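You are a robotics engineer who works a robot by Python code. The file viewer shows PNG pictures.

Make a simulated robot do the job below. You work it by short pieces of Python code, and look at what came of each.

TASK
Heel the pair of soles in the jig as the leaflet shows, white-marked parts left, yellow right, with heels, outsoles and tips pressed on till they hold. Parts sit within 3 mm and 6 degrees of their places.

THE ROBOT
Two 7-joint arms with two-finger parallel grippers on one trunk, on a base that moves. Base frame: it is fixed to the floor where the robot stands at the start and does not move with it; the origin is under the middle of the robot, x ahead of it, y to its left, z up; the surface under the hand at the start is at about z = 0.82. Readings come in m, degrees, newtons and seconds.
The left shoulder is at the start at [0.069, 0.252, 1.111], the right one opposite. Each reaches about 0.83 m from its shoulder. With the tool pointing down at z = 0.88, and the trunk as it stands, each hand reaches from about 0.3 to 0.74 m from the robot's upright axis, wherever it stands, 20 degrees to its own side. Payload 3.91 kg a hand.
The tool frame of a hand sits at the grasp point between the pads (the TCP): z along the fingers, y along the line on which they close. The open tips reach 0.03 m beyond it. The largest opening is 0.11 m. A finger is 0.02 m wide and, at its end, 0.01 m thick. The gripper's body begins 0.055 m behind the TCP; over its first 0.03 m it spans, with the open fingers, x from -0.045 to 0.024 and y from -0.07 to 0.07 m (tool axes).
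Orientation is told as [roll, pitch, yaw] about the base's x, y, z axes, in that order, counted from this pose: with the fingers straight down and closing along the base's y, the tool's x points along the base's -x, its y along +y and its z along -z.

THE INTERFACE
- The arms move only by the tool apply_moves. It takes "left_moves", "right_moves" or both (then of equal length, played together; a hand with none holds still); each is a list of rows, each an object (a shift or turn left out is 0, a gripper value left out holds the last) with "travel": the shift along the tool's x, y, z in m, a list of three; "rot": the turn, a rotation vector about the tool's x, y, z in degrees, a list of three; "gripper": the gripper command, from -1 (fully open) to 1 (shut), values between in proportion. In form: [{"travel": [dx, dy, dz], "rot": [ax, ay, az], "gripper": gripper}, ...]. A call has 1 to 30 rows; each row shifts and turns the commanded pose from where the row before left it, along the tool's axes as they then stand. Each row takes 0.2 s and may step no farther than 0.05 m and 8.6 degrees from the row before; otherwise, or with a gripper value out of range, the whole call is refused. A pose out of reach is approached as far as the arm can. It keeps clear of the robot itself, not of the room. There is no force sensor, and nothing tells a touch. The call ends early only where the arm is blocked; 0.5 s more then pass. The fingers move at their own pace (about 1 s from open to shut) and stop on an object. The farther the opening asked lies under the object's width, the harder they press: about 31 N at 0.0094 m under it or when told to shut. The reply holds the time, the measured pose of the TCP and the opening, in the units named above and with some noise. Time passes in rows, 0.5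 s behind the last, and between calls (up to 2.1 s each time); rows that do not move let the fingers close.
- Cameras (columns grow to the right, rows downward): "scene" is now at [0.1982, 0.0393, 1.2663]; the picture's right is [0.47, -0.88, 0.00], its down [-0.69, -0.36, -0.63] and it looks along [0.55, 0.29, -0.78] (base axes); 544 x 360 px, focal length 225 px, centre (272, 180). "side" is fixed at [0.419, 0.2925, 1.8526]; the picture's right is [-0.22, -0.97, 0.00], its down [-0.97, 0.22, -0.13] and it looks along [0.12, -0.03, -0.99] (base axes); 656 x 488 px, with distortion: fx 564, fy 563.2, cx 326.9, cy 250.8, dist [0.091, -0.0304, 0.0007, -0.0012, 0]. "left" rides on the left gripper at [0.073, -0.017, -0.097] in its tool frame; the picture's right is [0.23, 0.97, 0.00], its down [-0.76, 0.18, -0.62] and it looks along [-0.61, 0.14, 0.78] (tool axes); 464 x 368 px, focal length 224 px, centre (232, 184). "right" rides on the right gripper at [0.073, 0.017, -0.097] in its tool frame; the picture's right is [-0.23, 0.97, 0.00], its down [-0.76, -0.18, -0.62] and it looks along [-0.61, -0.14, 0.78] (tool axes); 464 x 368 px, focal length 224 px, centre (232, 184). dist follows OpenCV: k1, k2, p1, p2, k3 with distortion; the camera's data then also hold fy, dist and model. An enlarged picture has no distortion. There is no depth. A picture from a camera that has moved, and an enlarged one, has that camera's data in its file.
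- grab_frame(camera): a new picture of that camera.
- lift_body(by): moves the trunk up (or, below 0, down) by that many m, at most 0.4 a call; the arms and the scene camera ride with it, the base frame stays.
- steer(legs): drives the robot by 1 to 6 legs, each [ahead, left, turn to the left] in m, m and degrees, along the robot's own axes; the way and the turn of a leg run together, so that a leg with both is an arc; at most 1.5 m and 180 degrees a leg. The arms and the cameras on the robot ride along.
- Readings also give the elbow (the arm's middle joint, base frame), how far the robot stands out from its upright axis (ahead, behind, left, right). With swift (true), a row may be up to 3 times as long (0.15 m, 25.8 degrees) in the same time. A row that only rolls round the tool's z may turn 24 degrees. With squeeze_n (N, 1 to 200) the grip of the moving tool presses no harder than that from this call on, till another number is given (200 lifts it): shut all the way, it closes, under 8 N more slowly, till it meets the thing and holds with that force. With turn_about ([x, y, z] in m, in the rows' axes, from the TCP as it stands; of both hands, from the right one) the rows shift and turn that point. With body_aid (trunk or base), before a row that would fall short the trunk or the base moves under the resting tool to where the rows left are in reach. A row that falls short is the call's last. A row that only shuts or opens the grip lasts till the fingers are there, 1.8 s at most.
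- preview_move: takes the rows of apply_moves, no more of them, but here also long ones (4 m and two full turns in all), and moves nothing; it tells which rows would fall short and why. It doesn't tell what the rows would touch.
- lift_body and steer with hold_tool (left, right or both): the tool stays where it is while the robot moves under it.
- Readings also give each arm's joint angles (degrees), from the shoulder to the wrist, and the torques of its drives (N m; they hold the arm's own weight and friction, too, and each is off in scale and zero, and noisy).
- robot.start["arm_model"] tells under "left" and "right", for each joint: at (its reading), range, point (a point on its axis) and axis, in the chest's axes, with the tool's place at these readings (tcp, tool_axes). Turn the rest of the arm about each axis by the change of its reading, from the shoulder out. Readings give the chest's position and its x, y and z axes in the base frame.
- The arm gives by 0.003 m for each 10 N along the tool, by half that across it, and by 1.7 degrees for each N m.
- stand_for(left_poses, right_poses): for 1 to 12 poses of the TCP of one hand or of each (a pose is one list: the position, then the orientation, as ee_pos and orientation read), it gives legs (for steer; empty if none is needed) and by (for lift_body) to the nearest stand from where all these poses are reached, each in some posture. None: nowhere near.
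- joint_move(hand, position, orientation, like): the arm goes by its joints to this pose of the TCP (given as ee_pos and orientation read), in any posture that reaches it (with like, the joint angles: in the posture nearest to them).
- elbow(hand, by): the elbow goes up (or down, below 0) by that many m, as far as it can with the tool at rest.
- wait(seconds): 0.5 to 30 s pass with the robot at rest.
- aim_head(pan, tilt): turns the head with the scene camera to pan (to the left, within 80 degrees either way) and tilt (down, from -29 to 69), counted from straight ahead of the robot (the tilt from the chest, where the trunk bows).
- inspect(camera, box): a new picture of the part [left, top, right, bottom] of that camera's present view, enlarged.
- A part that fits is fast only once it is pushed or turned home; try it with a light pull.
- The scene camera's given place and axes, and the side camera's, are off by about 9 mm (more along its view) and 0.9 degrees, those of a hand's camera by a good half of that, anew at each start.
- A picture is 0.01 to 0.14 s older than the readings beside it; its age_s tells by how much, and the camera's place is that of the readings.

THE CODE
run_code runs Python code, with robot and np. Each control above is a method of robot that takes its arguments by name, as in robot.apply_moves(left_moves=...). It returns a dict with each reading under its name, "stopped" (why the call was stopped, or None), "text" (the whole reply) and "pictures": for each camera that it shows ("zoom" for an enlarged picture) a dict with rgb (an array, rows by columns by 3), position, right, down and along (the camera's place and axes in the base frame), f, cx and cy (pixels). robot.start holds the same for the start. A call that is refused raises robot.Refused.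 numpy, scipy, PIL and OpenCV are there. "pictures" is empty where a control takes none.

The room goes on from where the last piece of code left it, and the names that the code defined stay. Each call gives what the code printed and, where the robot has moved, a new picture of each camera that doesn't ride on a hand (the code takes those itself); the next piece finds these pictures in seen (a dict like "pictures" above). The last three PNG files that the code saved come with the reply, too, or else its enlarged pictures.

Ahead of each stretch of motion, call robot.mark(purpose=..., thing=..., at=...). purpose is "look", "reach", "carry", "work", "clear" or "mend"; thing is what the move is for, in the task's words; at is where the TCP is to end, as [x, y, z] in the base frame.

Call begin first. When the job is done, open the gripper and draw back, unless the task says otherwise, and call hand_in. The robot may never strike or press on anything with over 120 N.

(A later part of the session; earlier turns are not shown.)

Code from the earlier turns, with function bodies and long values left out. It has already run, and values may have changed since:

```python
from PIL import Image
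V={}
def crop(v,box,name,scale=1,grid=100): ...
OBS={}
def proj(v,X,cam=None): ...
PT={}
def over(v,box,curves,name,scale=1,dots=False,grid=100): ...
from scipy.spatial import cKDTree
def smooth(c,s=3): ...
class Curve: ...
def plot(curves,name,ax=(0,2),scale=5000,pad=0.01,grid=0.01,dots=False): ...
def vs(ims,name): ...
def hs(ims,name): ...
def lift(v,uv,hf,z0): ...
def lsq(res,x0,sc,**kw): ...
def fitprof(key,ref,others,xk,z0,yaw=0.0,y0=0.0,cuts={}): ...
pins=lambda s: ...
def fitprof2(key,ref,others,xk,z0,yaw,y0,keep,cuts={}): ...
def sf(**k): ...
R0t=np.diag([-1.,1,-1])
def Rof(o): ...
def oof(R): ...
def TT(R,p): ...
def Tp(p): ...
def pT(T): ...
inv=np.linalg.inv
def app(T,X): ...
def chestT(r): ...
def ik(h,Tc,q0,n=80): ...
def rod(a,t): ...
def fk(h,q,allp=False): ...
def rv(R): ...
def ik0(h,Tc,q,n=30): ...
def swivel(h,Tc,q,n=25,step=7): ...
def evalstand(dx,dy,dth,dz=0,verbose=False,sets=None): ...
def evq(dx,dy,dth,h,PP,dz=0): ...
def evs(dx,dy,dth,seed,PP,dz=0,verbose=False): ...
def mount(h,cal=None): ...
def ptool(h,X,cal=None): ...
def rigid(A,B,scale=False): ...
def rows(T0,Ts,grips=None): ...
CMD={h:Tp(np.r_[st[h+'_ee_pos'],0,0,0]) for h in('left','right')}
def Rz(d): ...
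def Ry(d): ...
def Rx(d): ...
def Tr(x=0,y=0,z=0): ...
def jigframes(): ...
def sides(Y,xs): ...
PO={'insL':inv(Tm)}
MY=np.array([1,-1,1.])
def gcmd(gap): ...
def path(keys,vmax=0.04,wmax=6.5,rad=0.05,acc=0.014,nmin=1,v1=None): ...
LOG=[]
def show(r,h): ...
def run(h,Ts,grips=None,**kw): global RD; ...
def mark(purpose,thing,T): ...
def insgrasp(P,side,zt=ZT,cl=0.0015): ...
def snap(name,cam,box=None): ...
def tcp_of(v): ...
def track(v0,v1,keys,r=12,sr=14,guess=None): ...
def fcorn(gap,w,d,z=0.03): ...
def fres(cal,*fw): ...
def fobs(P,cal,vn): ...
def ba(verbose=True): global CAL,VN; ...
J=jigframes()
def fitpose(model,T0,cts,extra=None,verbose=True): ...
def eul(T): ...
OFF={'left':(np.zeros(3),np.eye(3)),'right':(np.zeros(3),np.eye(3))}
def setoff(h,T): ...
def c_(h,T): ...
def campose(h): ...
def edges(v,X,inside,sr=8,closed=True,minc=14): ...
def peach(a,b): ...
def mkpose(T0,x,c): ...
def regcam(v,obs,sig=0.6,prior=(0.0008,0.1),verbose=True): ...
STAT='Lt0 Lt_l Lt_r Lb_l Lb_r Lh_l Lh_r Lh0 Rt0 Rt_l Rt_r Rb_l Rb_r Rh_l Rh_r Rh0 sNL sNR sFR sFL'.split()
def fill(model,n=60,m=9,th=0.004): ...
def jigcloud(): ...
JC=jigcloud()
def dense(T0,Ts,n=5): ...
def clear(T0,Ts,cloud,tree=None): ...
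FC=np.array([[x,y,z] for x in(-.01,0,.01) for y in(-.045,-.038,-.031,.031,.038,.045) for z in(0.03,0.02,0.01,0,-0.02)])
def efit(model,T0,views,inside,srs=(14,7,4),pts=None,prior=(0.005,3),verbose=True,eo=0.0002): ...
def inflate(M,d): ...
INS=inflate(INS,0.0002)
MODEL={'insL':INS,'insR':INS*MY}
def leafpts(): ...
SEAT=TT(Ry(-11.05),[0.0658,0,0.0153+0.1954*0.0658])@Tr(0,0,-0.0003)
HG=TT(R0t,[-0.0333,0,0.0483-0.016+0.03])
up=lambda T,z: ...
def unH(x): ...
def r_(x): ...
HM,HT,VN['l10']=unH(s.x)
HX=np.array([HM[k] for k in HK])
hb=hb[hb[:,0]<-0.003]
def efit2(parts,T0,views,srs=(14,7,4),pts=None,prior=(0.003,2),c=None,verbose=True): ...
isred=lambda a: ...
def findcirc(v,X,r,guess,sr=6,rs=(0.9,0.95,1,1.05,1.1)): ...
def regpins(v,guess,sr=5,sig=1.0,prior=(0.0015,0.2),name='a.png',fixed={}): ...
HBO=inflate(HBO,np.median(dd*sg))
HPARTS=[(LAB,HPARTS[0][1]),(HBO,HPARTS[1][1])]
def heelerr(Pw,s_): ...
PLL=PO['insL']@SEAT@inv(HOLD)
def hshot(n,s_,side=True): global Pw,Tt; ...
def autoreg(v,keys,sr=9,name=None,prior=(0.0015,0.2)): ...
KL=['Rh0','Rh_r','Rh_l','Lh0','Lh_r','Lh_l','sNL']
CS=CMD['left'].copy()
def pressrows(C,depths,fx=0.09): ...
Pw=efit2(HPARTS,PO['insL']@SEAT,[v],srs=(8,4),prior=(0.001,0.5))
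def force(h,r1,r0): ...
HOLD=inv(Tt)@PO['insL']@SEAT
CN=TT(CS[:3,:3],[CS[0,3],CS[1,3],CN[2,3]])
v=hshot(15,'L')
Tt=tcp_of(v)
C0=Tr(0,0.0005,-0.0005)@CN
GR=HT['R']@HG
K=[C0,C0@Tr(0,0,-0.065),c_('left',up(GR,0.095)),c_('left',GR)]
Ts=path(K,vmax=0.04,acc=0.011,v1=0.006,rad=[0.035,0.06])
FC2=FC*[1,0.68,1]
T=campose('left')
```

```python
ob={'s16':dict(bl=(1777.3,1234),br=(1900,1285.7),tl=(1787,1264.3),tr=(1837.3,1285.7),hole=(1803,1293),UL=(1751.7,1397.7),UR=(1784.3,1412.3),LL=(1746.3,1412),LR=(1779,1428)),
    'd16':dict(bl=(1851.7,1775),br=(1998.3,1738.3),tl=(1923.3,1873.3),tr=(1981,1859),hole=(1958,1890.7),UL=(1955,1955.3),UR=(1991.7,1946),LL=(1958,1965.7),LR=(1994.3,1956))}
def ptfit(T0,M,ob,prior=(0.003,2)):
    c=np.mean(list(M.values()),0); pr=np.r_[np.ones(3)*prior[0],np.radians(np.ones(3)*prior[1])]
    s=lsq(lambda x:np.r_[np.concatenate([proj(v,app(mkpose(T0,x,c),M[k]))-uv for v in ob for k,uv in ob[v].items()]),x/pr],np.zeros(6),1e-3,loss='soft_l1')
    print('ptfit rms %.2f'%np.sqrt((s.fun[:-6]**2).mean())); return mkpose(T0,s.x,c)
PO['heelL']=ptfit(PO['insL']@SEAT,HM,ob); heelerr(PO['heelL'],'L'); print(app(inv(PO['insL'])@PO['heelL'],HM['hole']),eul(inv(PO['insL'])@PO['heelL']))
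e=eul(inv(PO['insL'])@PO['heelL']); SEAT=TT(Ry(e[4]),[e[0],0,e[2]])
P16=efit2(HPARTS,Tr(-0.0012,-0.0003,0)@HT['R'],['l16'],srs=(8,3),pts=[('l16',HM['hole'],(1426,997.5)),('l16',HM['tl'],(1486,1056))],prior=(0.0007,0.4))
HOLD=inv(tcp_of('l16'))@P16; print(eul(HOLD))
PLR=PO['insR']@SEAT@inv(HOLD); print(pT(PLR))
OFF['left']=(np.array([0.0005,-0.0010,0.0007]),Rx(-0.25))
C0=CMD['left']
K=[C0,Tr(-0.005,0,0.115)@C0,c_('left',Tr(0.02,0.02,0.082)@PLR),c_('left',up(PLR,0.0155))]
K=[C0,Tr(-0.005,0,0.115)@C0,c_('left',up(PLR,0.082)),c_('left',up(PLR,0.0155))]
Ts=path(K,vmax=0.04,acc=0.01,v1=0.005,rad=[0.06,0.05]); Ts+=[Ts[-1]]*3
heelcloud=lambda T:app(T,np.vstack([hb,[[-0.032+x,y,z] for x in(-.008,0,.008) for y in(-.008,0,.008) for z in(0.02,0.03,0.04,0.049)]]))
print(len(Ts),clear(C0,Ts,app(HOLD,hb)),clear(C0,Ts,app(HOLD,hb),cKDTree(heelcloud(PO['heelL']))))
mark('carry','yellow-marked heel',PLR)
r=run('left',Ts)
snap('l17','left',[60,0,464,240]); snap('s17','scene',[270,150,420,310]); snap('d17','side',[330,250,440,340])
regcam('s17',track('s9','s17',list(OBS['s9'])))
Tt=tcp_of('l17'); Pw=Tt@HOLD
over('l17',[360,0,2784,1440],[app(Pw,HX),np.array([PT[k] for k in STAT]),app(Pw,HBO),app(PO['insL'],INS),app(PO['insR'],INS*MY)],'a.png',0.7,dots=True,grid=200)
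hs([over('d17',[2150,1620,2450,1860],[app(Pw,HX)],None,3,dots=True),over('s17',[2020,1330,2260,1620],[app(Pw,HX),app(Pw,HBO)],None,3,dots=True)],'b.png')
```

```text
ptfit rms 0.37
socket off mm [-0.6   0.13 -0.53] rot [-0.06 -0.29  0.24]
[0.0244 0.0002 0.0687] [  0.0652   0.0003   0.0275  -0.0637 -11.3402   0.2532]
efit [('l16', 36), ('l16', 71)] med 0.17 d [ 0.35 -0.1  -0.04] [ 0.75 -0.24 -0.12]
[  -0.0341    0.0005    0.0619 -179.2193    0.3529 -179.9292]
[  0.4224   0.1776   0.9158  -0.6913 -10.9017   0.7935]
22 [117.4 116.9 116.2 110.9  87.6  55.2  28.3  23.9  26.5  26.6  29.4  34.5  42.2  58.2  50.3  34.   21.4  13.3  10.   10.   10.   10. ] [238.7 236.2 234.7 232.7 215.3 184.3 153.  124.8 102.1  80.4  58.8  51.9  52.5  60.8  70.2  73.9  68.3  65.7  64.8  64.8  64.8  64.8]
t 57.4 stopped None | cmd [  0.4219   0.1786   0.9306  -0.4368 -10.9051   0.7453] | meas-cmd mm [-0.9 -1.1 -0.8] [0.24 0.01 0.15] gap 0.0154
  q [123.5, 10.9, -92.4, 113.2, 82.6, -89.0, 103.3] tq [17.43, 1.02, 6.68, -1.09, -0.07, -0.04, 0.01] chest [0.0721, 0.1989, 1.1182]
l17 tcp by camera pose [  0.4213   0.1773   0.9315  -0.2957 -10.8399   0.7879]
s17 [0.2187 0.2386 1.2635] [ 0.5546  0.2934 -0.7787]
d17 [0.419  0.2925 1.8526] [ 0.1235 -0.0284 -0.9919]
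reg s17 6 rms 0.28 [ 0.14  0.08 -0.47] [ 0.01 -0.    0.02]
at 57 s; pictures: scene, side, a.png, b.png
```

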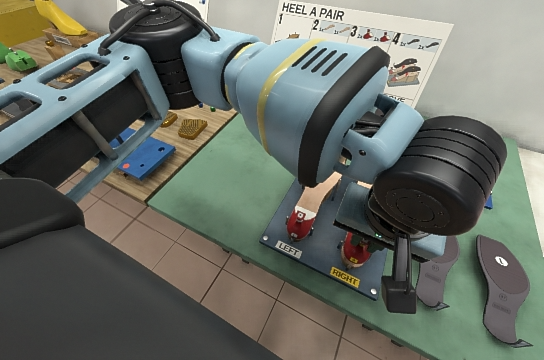

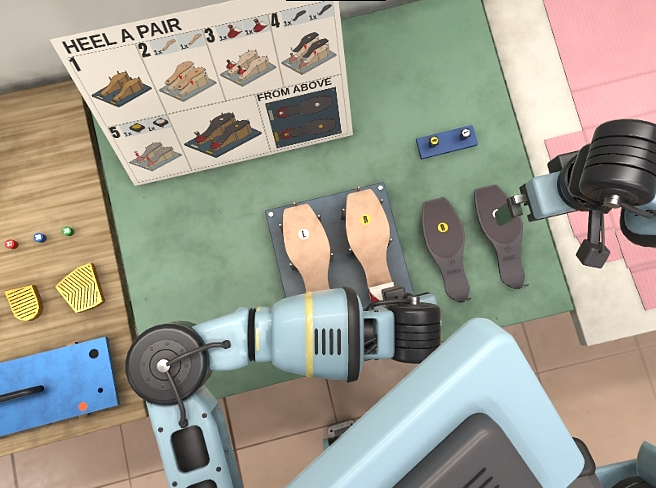

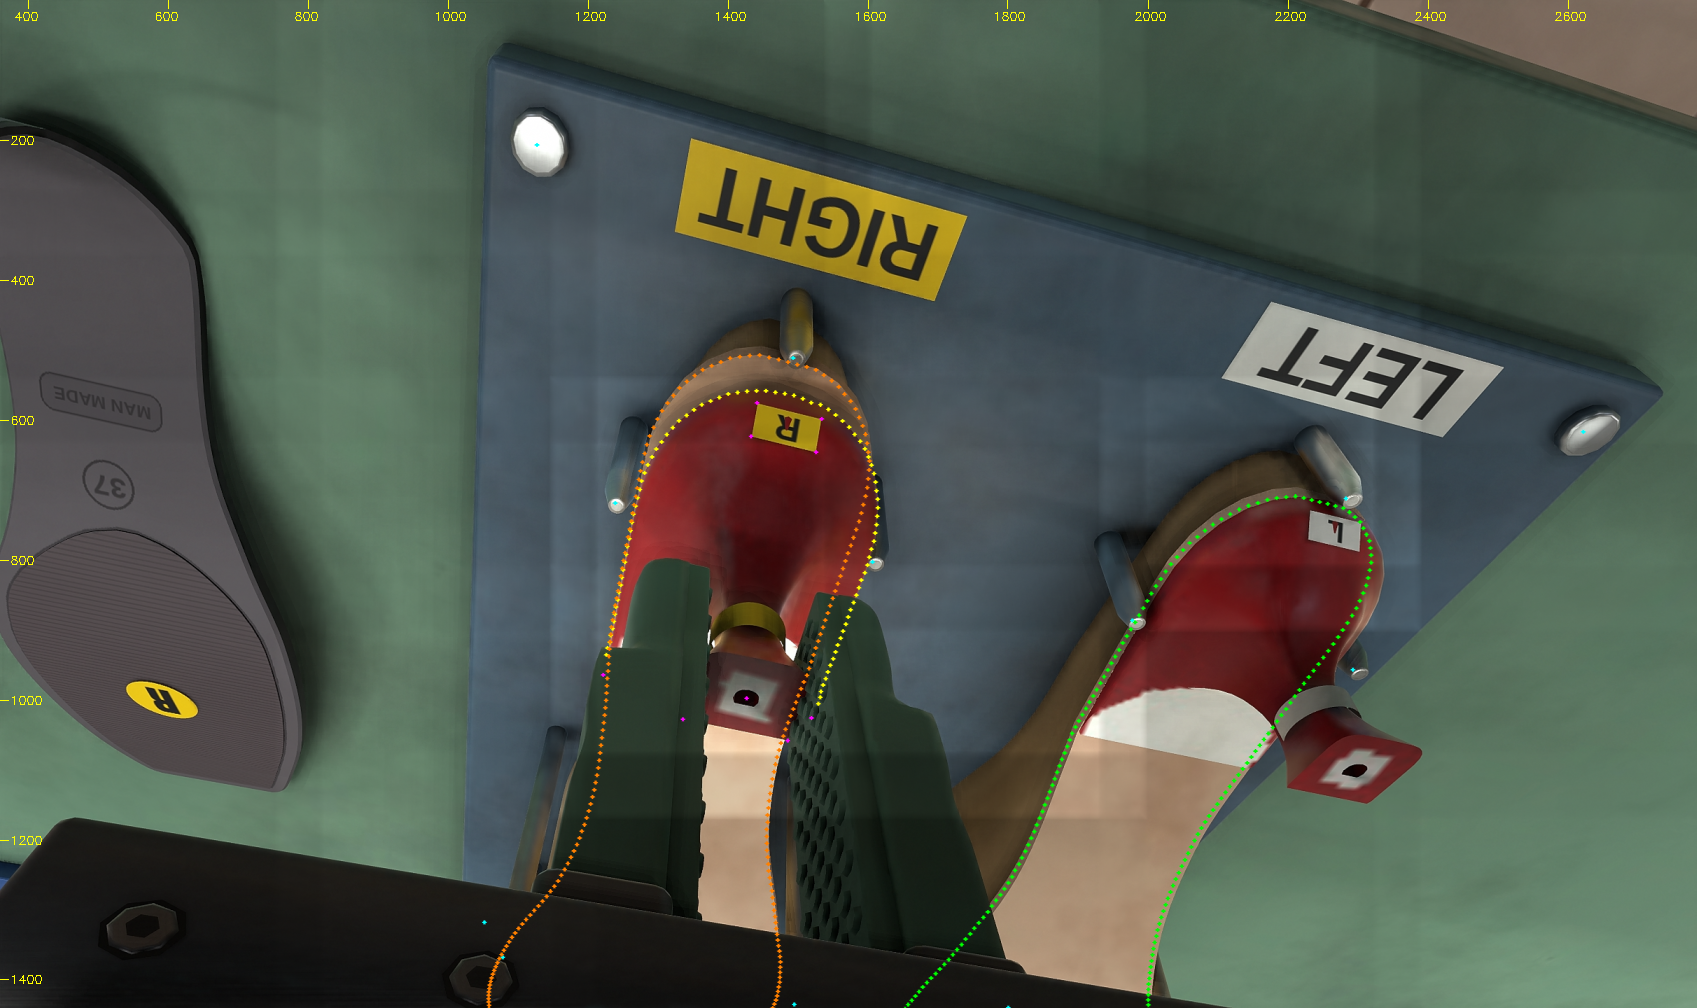

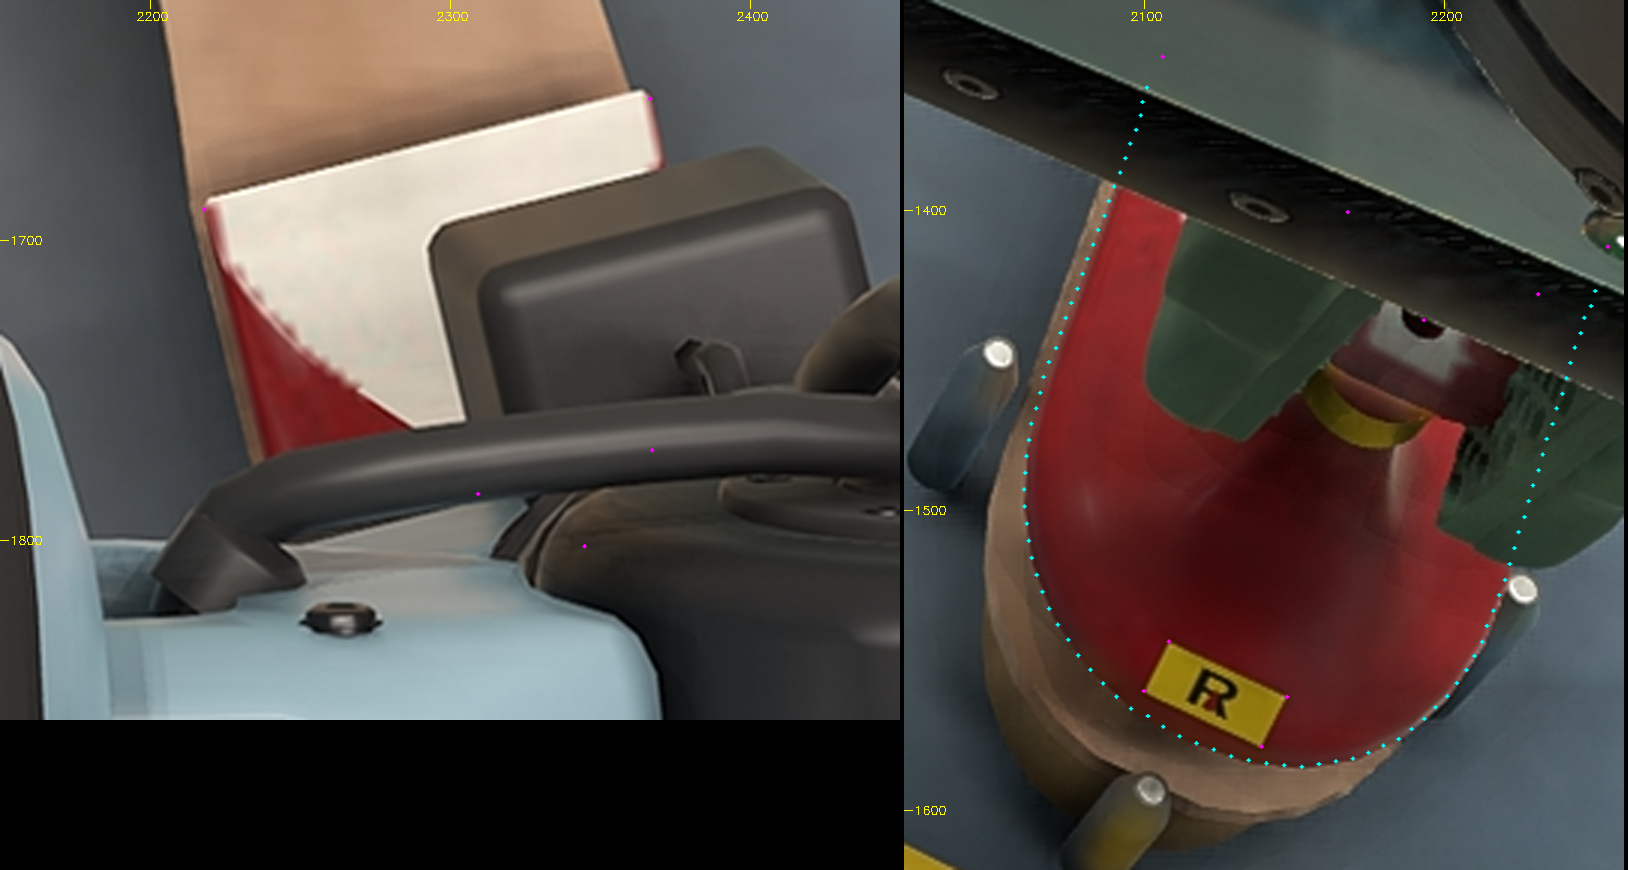

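```python
KR=['Rh0','Rh_r','Rh_l','Lh0','Lh_r','Lh_l','sNL','sNR']
autoreg('l17',KR,sr=12); Tt=tcp_of('l17'); print(pT(Tt)); heelerr(Tt@HOLD,'R')
pts=[('l17',HM['hole'],(1426,997.5)),('l17',HM['tl'],(1486,1056))]+[('d17',HM['bl'],(2218,1686.7)),('d17',HM['br'],(2366,1649.3))]*2+[('s17',HM[k],uv) for k,uv in dict(UL=(2108.3,1544),UR=(2148,1562.7),LL=(2100,1560.3),LR=(2139.3,1578.7)).items()]
Pw=efit2(HPARTS,Tt@HOLD,['l17'],srs=(4,3),pts=pts,prior=(0.001,0.5)); heelerr(Pw,'R'); print([np.round(proj(v,app(Pw,m))-uv,1).tolist() for v,m,uv in pts])
HOLD=inv(Tt)@Pw; PLR=PO['insR']@SEAT@inv(HOLD); setoff('left',Tt); print(pT(PLR))
Ts=[c_('left',up(PLR,z)) for z in(0.0145,0.013,0.0115,0.009,0.006,0.003,0.001,0.0)]
r=run('left',Ts); CS=CMD['left'].copy()
dz=np.mean([campose('left')[2,3],r['left_ee_pos'][2]])-PLR[2,3]; print('dz',dz)
if dz<0.0025:
    mark('work','yellow-marked heel',PLR)
    r=run('left',pressrows(CS,[0.003,0.006,0.009,0.011,0.012,0.012,0.012])); print(force('left',LOG[-1][2],LOG[-2][2]))
snap('l18','left',[160,10,464,200]); v='l18'; autoreg(v,['Rh0','Rh_r','Rh_l','Lh0','Lh_r','sNR']); Tt=tcp_of(v); print(pT(Tt))
Pw=efit2(HPARTS,PO['insR']@SEAT,[v],srs=(8,4),prior=(0.001,0.5)); heelerr(Pw,'R'); print(eul(inv(Tt)@Pw))
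over(v,[1100,380,1800,1200],[app(Tt@HOLD,HX),np.array([PT[k] for k in STAT]),app(PO['insR'],INS*MY)],'a.png',1.3,dots=True,grid=200)
```

```text
reg l17 8 rms 0.86 [ 0.14 -0.11 -1.15] [-0.09 -0.09 -0.02]
{'Rh0': [-0.6, 0.3], 'Rh_r': [-0.2, -0.6], 'Rh_l': [-0.0, 0.5], 'Lh0': [0.4, 0.1], 'Lh_r': [0.3, 0.0], 'Lh_l': [-0.0, 1.0], 'sNL': [-0.6, -2.9], 'sNR': [0.7, -0.1]}
[  0.4216   0.1771   0.9304  -0.3848 -10.925    0.7834]
socket off mm [-0.8  -0.23 14.6 ] rot [ 0.3  -0.02  0.05]
efit [('l17', 36), ('l17', 72)] med 0.25 d [ 0.1   0.05 -0.31] [ 0.04  0.12 -0.08]
socket off mm [-0.64 -0.18 14.31] rot [ 0.36  0.1  -0.02]
[[0.2, -0.1], [-1.4, 1.6], [0.6, 1.2], [1.0, 2.0], [0.6, 1.2], [1.0, 2.0], [0.2, 0.3], [-0.2, 0.0], [0.2, 0.4], [0.1, 0.6]]
off left [-0.29 -1.59 -0.2 ] [ 0.05 -0.02  0.05]
[  0.4221   0.1777   0.9161  -0.7513 -11.0201   0.8775]
t 59.2 stopped None | cmd [  0.4224   0.1792   0.9163  -0.8032 -11.       0.8395] | meas-cmd mm [-0.3 -3.1  1.2] [ 0.   -0.2   0.06] gap 0.0154
  q [122.9, 11.1, -94.3, 113.4, 80.9, -87.0, 103.7] tq [15.55, 2.11, 5.65, -1.68, -0.15, -0.14, -0.03] chest [0.0719, 0.1989, 1.1184]
dz 0.0009857630096667958
t 60.7 stopped None | cmd [  0.4235   0.1792   0.9043  -0.8032 -11.       0.8395] | meas-cmd mm [-1.1 -1.2  8.8] [ 0.   -0.6   0.16] gap 0.0154
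  q [122.4, 11.0, -94.7, 113.4, 79.9, -86.9, 103.9] tq [10.5, -0.2, 1.59, -1.44, 0.04, 0.61, 0.02] chest [0.0702, 0.2007, 1.1186]
(array([ -0.243 ,  -5.395 , -15.2624]), array([ 0.3347,  0.0157,  0.3318, -0.0132, -0.0376, -0.0066, -0.    ]), array([-5.05, -2.31, -4.06,  0.24,  0.19,  0.75,  0.05]))
l18 tcp by camera pose [  0.4218   0.1772   0.9125  -0.9551 -11.5387   0.9345]
reg l18 6 rms 0.21 [ 0.4  -0.31  0.99] [ 0.05 -0.07  0.01]
{'Rh0': [-0.3, -0.2], 'Rh_r': [0.4, -0.2], 'Rh_l': [0.0, 0.3], 'Lh0': [-0.0, -0.1], 'Lh_r': [0.0, 0.3], 'sNR': [-0.1, 0.0]}
[  0.4223   0.1769   0.9136  -0.9092 -11.6125   0.9341]
efit [('l18', 36), ('l18', 67)] med 0.21 d [ 0.14 -0.75  0.87] [ 0.2  -0.32  0.06]
socket off mm [-0.03 -0.74  0.9 ] rot [ 0.18 -0.32  0.1 ]
[  -0.034     0.0006    0.0591 -178.8305   -0.0428 -179.8558]
at 61 s; pictures: scene, side, a.png
```

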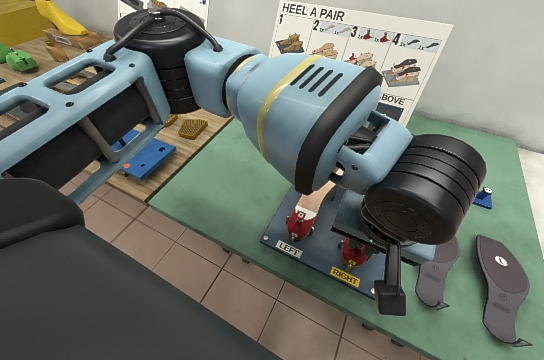

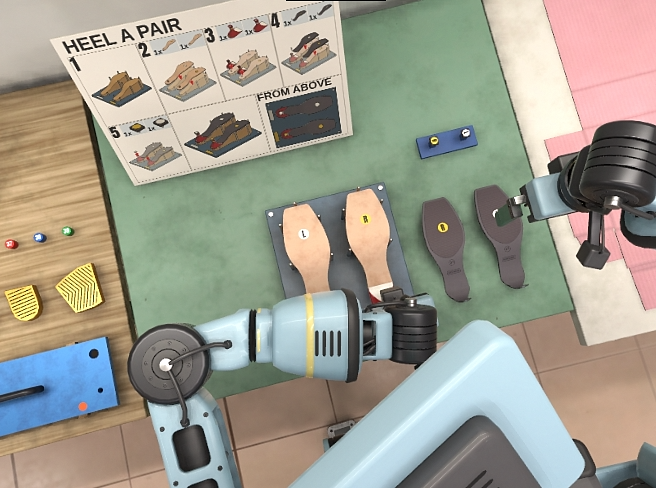

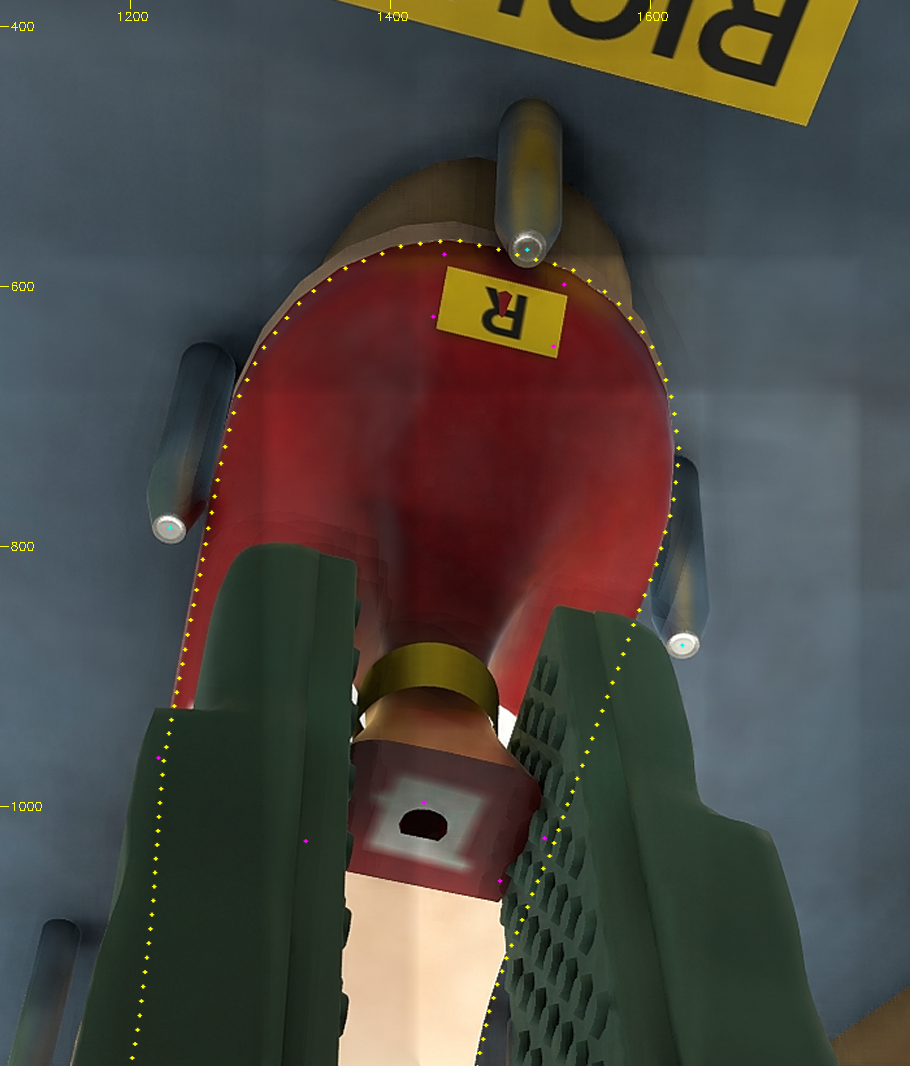

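```python
CN=TT(CS[:3,:3],[CS[0,3],CS[1,3],0.9128]); 
r=run('left',[Tr(0.0006,0,-0.004)@CN,CN,up(CN,0.0025),up(CN,0.0038),up(CN,0.0038)])
snap('l19','left',[160,10,464,200]); v='l19'; autoreg(v,['Rh0','Rh_r','Rh_l','Lh0','Lh_r','sNR']); Tt=tcp_of(v); print(pT(Tt),pT(tcp_of('l18')))
snap('s19','scene',[310,220,400,280]); snap('d19','side',[330,170,440,340]);regcam('s19',track('s9','s19',list(OBS['s9'])))
print(eul(inv(J['R'])@efit(INS*MY,PO['insR'],['d19','l19'],peach,srs=(6,3))))
hs([over('l18',[1150,400,1750,900],[app(PO['insR'],INS*MY)],None,1.4,dots=True,grid=200),over(v,[1150,400,1750,900],[app(PO['insR'],INS*MY)],None,1.4,dots=True,grid=200)],'a.png')
crop('s19',[2020,1380,2260,1640],'b.png',4)
```

```text
t 61.8 stopped None | cmd [  0.4224   0.1792   0.9166  -0.8032 -11.       0.8395] | meas-cmd mm [-0.1 -0.9 -0.4] [ 0.   -0.1   0.16] gap 0.0154
  q [122.6, 11.1, -94.1, 113.4, 80.8, -87.3, 103.6] tq [17.27, 1.35, 6.62, -0.57, -0.12, -0.04, 0.03] chest [0.0708, 0.1997, 1.1182]
l19 tcp by camera pose [  0.4232   0.1769   0.917   -0.8027 -11.0316   0.7275]
reg l19 6 rms 0.47 [-0.62  0.09 -0.32] [-0.01 -0.02  0.04]
{'Rh0': [-0.1, -0.2], 'Rh_r': [-0.1, -0.3], 'Rh_l': [-0.1, 0.7], 'Lh0': [-0.5, 0.1], 'Lh_r': [1.3, -0.4], 'sNR': [0.1, 0.1]}
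[  0.4226   0.177    0.9167  -0.8095 -11.0479   0.7707] [  0.4223   0.1769   0.9136  -0.9092 -11.6125   0.9341]
s19 [0.2187 0.2385 1.2636] [ 0.5547  0.2934 -0.7786]
d19 [0.419  0.2925 1.8526] [ 0.1235 -0.0284 -0.9919]
reg s19 1 rms 0.02 [-0.09  0.11 -0.06] [0.01 0.01 0.01]
efit {'d19': 217, 'l19': 4} med 0.10 d [ 0.69 -0.24  2.04] [-0.02  0.41  0.03] eo [0.08 0.01]
[-0.0007 -0.0005  0.0025  0.0809  0.4978  0.0291]
at 62 s; pictures: scene, side, a.png, b.png
```

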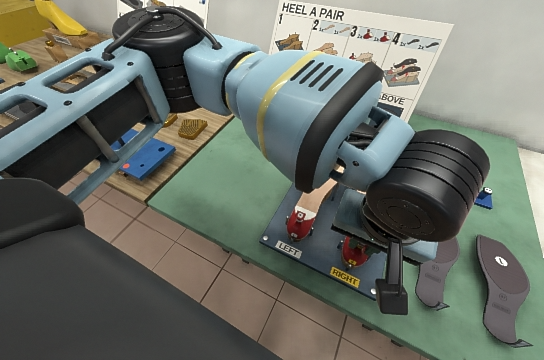

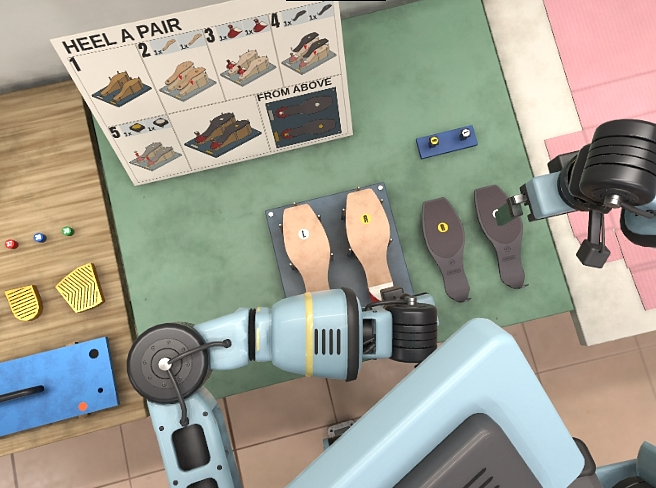

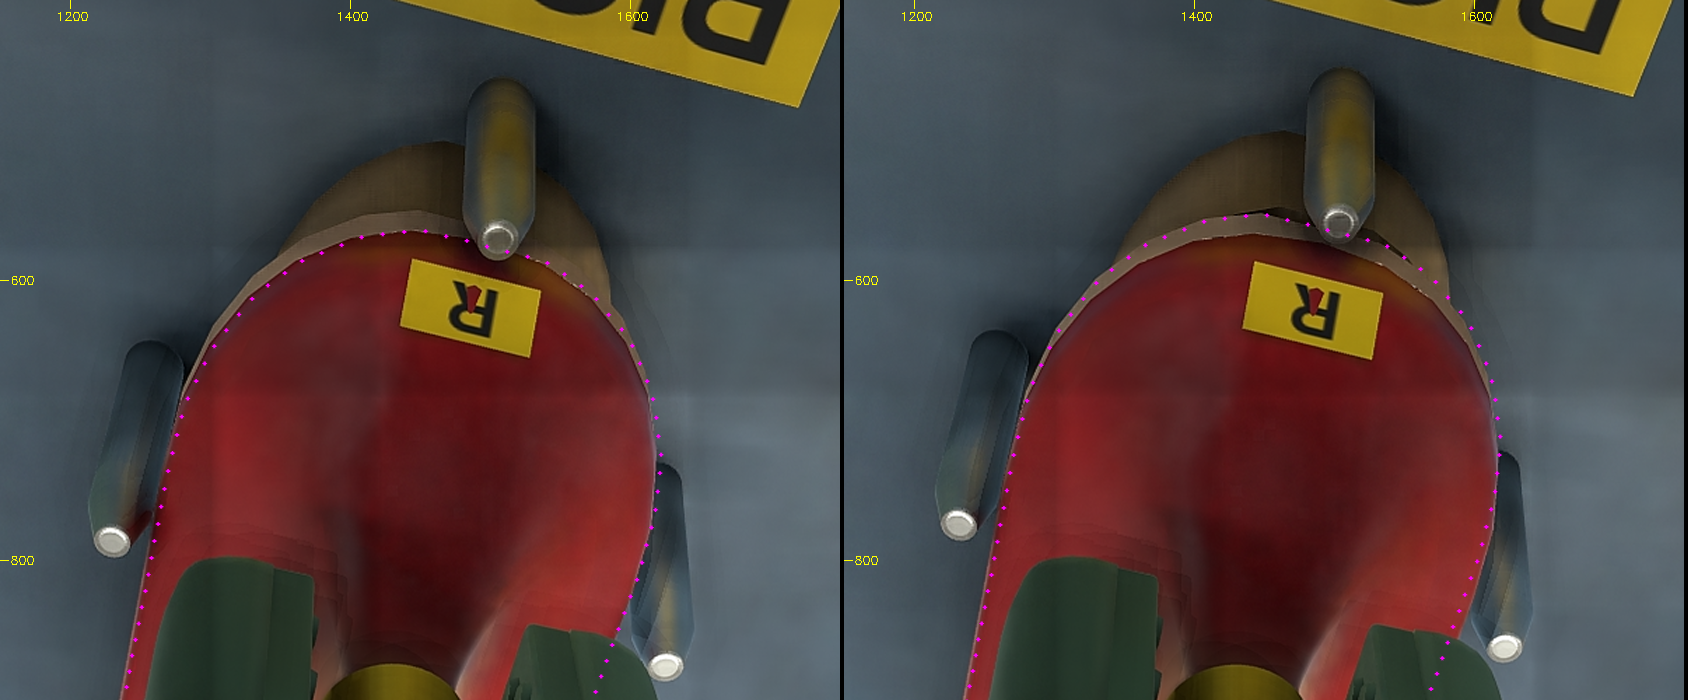

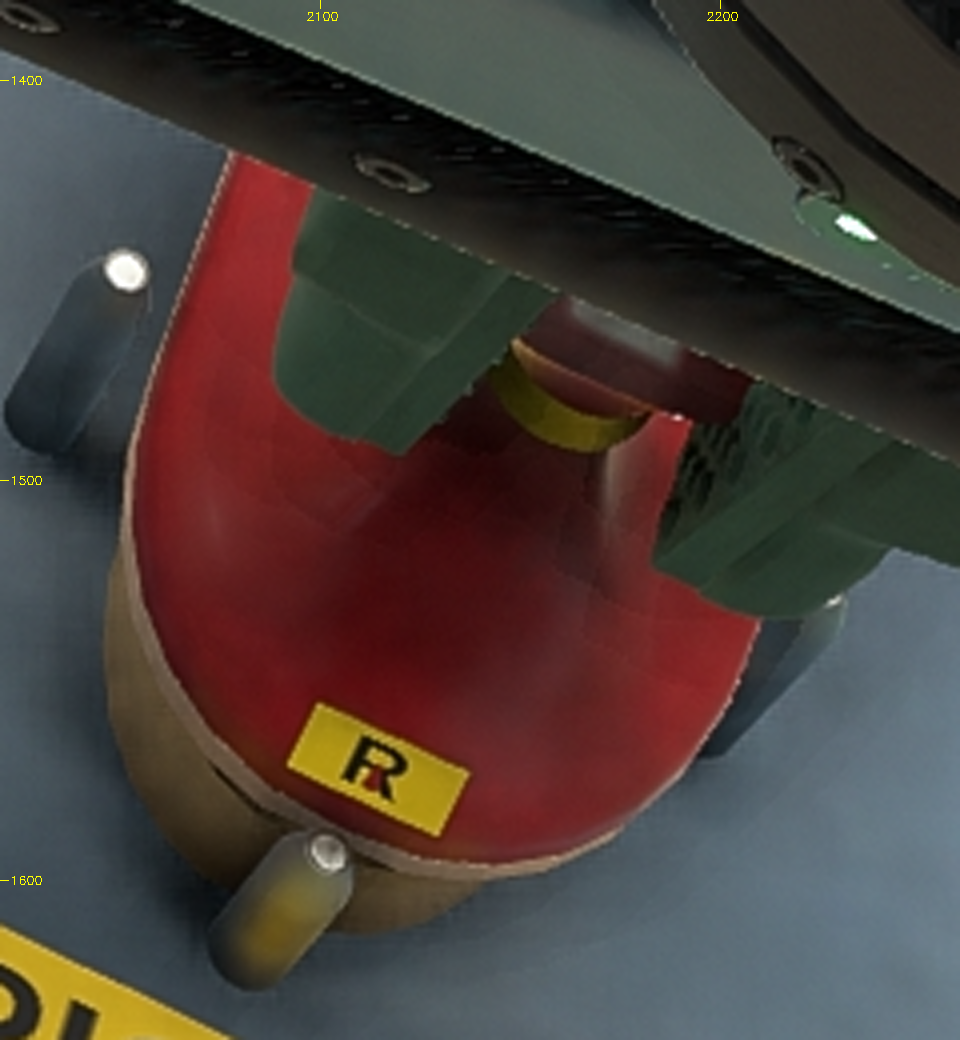

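```python
C0=Tr(0.0004,0.0004,0.0)@CN
PARK=TT(Rx(-35)@Rz(-90)@R0t,[0.51,0.51,0.965]); print(pT(PARK))
K=[C0,C0@Tr(0,0,-0.075),TT(Rx(-12)@Rz(-40)@R0t,[0.45,0.36,1.0]),PARK]
Ts=path(K,vmax=0.04,wmax=8,acc=0.012,rad=[0.04,0.1])
print(len(Ts),clear(C0,Ts,FC*[1,1.4,1],cKDTree(np.vstack([heelcloud(PO['heelL']),JC.data]))))
pv=robot.preview_move(left_moves=rows(C0,Ts))['text']; print(pv)
if pv.startswith('every'):
    r=run('left',[up(C0,0.0012),C0])
    mark('clear','yellow-marked heel',PARK)
    r=run('left',[C0],[gcmd(0.038)])
    r=run('left',Ts,[None]*4+[-1]+[None]*(len(Ts)-5))
    snap('l20','left',[60,60,400,240]); snap('s20','scene',[250,130,544,360]); snap('d20','side',[240,170,550,370]); snap('r20','right',[140,0,464,220])
    regcam('s20',track('s9','s20',list(OBS['s9'])))
    over('l20',[400,500,2400,1400],[np.array([PT[k] for k in STAT])],'a.png',0.9,dots=True,grid=200)
```

```text
[  0.51    0.51    0.965  -0.    -35.    -90.   ]
17 [ 30.8  36.9  38.5  49.1  51.6  52.7  61.6  68.9  70.1  76.3  85.8  99.3 116.9 134.7 147.8 158.5 164.3]
every row is in reach
t 62.5 stopped None | cmd [  0.4228   0.1796   0.9128  -0.8032 -11.       0.8395] | meas-cmd mm [-0.3 -1.2  0.3] [ 0.   -0.2   0.16] gap 0.0154
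  q [122.3, 11.1, -94.4, 113.5, 80.2, -87.1, 103.8] tq [16.19, 0.97, 6.08, -0.49, -0.07, 0.06, 0.03] chest [0.0707, 0.1997, 1.1183]
t 63.1 stopped None | cmd [  0.4228   0.1796   0.9128  -0.8032 -11.       0.8395] | meas-cmd mm [-0.4 -1.1  0.3] [-0.2   0.1  -0.04] gap 0.0376
  q [122.2, 11.2, -94.3, 113.4, 80.4, -87.0, 103.6] tq [17.45, -0.04, 6.42, -0.67, -0.15, -0.09, 0.08] chest [0.0708, 0.1997, 1.1183]
t 66.8 stopped None | cmd [  0.51    0.51    0.965  -0.    -35.    -90.   ] | meas-cmd mm [-0.3 -1.5  0.7] [0.1 0.  0.1] gap 0.1102
  q [106.5, 69.0, -72.0, 101.4, 116.6, -78.4, -59.6] tq [13.75, 3.25, 6.85, 0.58, 0.42, 0.21, 0.07] chest [0.0708, 0.1997, 1.1184]
l20 tcp by camera pose [  0.5111   0.5077   0.9653  -0.0652 -35.0211 -89.8961]
s20 [0.2187 0.2386 1.2638] [ 0.5546  0.2933 -0.7787]
d20 [0.419  0.2925 1.8526] [ 0.1235 -0.0284 -0.9919]
r20 tcp by camera pose [ 0.5102 -0.0455  1.102  -0.0443  0.0327  0.0268]
reg s20 19 rms 0.26 [-0.48  0.41 -0.32] [-0.02 -0.05 -0.01]
at 67 s; pictures: scene, side, a.png
```

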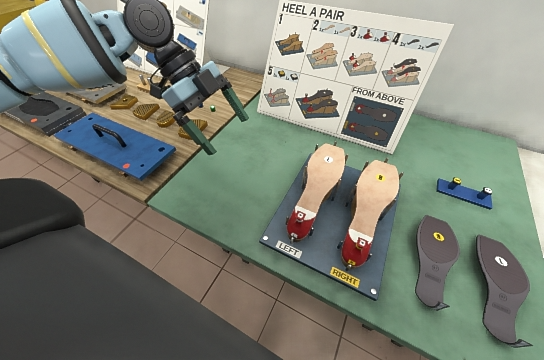

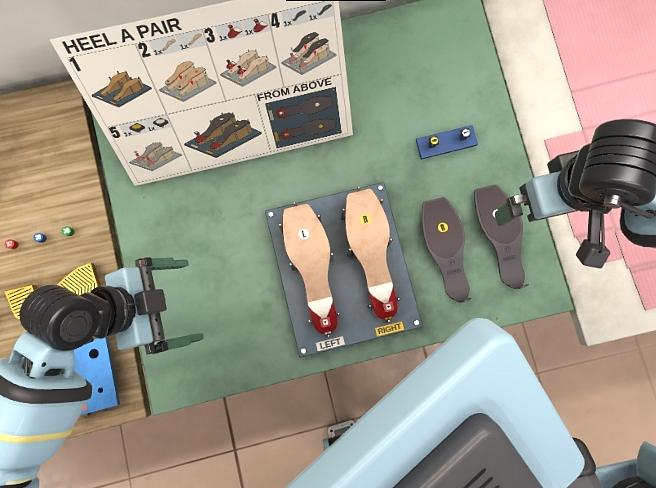

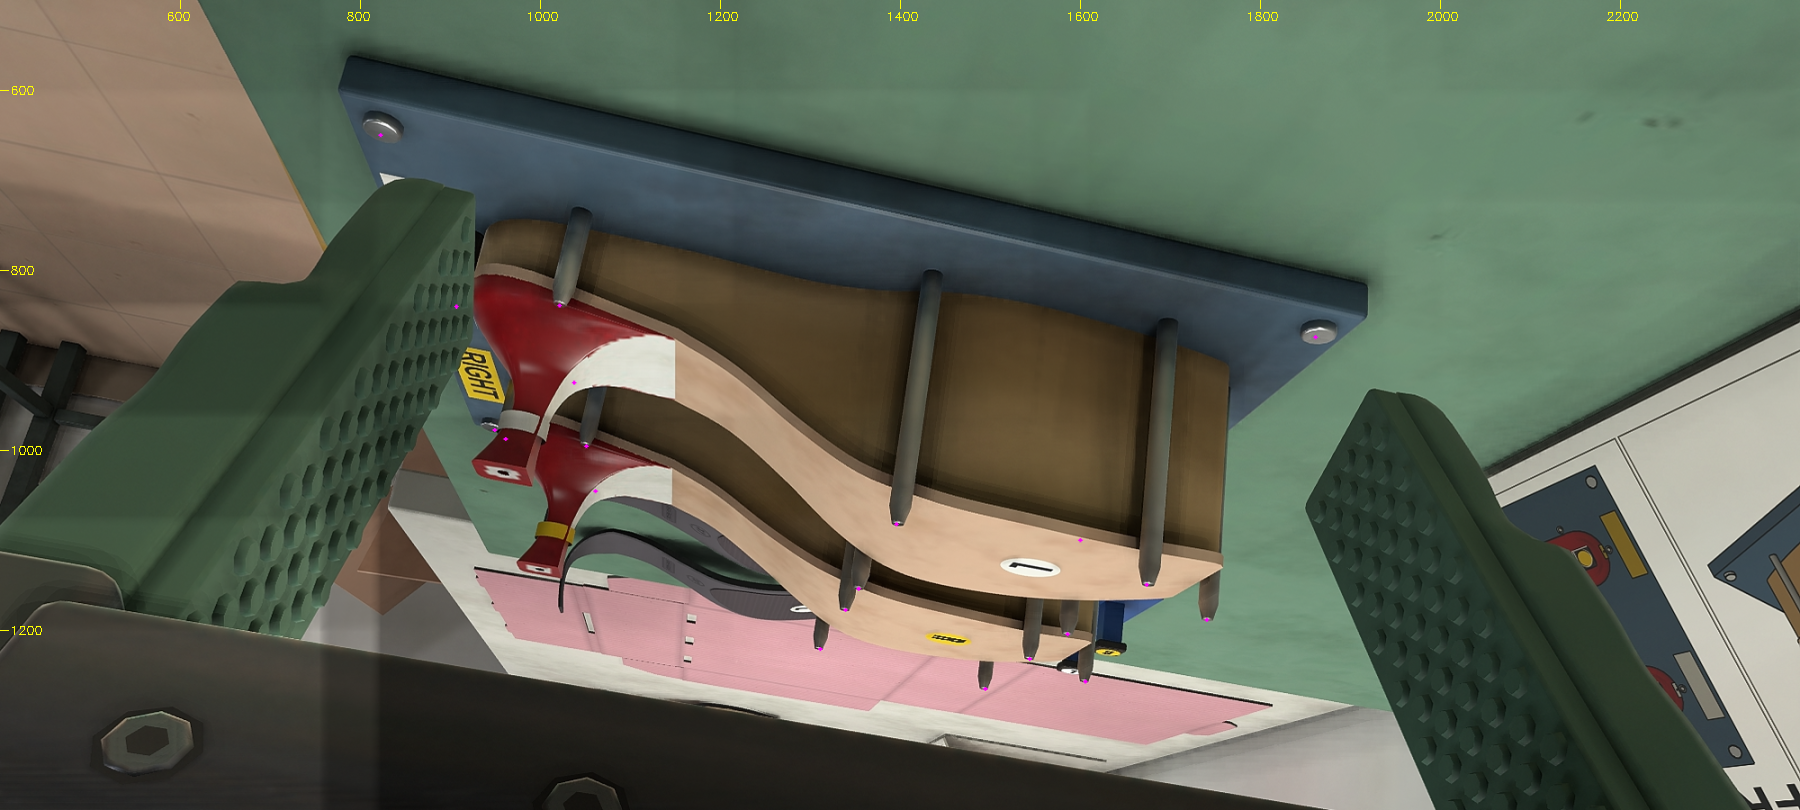

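```python
o,_=regpins('l20',{k:proj('l20',PT[k])+[0.5,-2] for k in 'Lh_l Lb_l Lt_l Lt0 Lt_r Lb_r Rh_l Rb_l Rb_r Rt_l Rt_r Rt0 sNL sFL'.split()},sr=4,name=None); OBS['l20']=o
V['l17b']=V['l17']
hs([crop('l17',[340,130,860,1160],None,1.2,100),crop('l6',[0,0,760,960],None,1.2,100)],'a.png')
hs([crop('s20',[2430,1260,2800,1900],None,2,50),crop('s20',[2820,1380,3240,2120],None,2,50)],'b.png')
c=crop('l20',[960,1020,1340,1220],None,4,20); Image.fromarray(c).save('c.png')
```

```text
reg l20 14 rms 0.85 [-1.03 -0.9   0.38] [-0.01  0.1   0.24]
{'Lh_l': [0.7, -0.0], 'Lb_l': [-0.4, 0.3], 'Lt_l': [-0.4, 0.7], 'Lt0': [-0.1, 0.1], 'Lt_r': [0.5, -0.2], 'Lb_r': [0.4, 0.0], 'Rh_l': [-0.7, 0.5], 'Rb_l': [0.0, -0.4], 'Rb_r': [0.3, -0.2], 'Rt_l': [0.5, -3.2], 'Rt_r': [0.9, 0.3], 'Rt0': [0.1, 0.6], 'sNL': [-0.4, -0.6], 'sFL': [-2.3, 0.1]}
at 67 s; pictures: a.png, b.png, c.png
```

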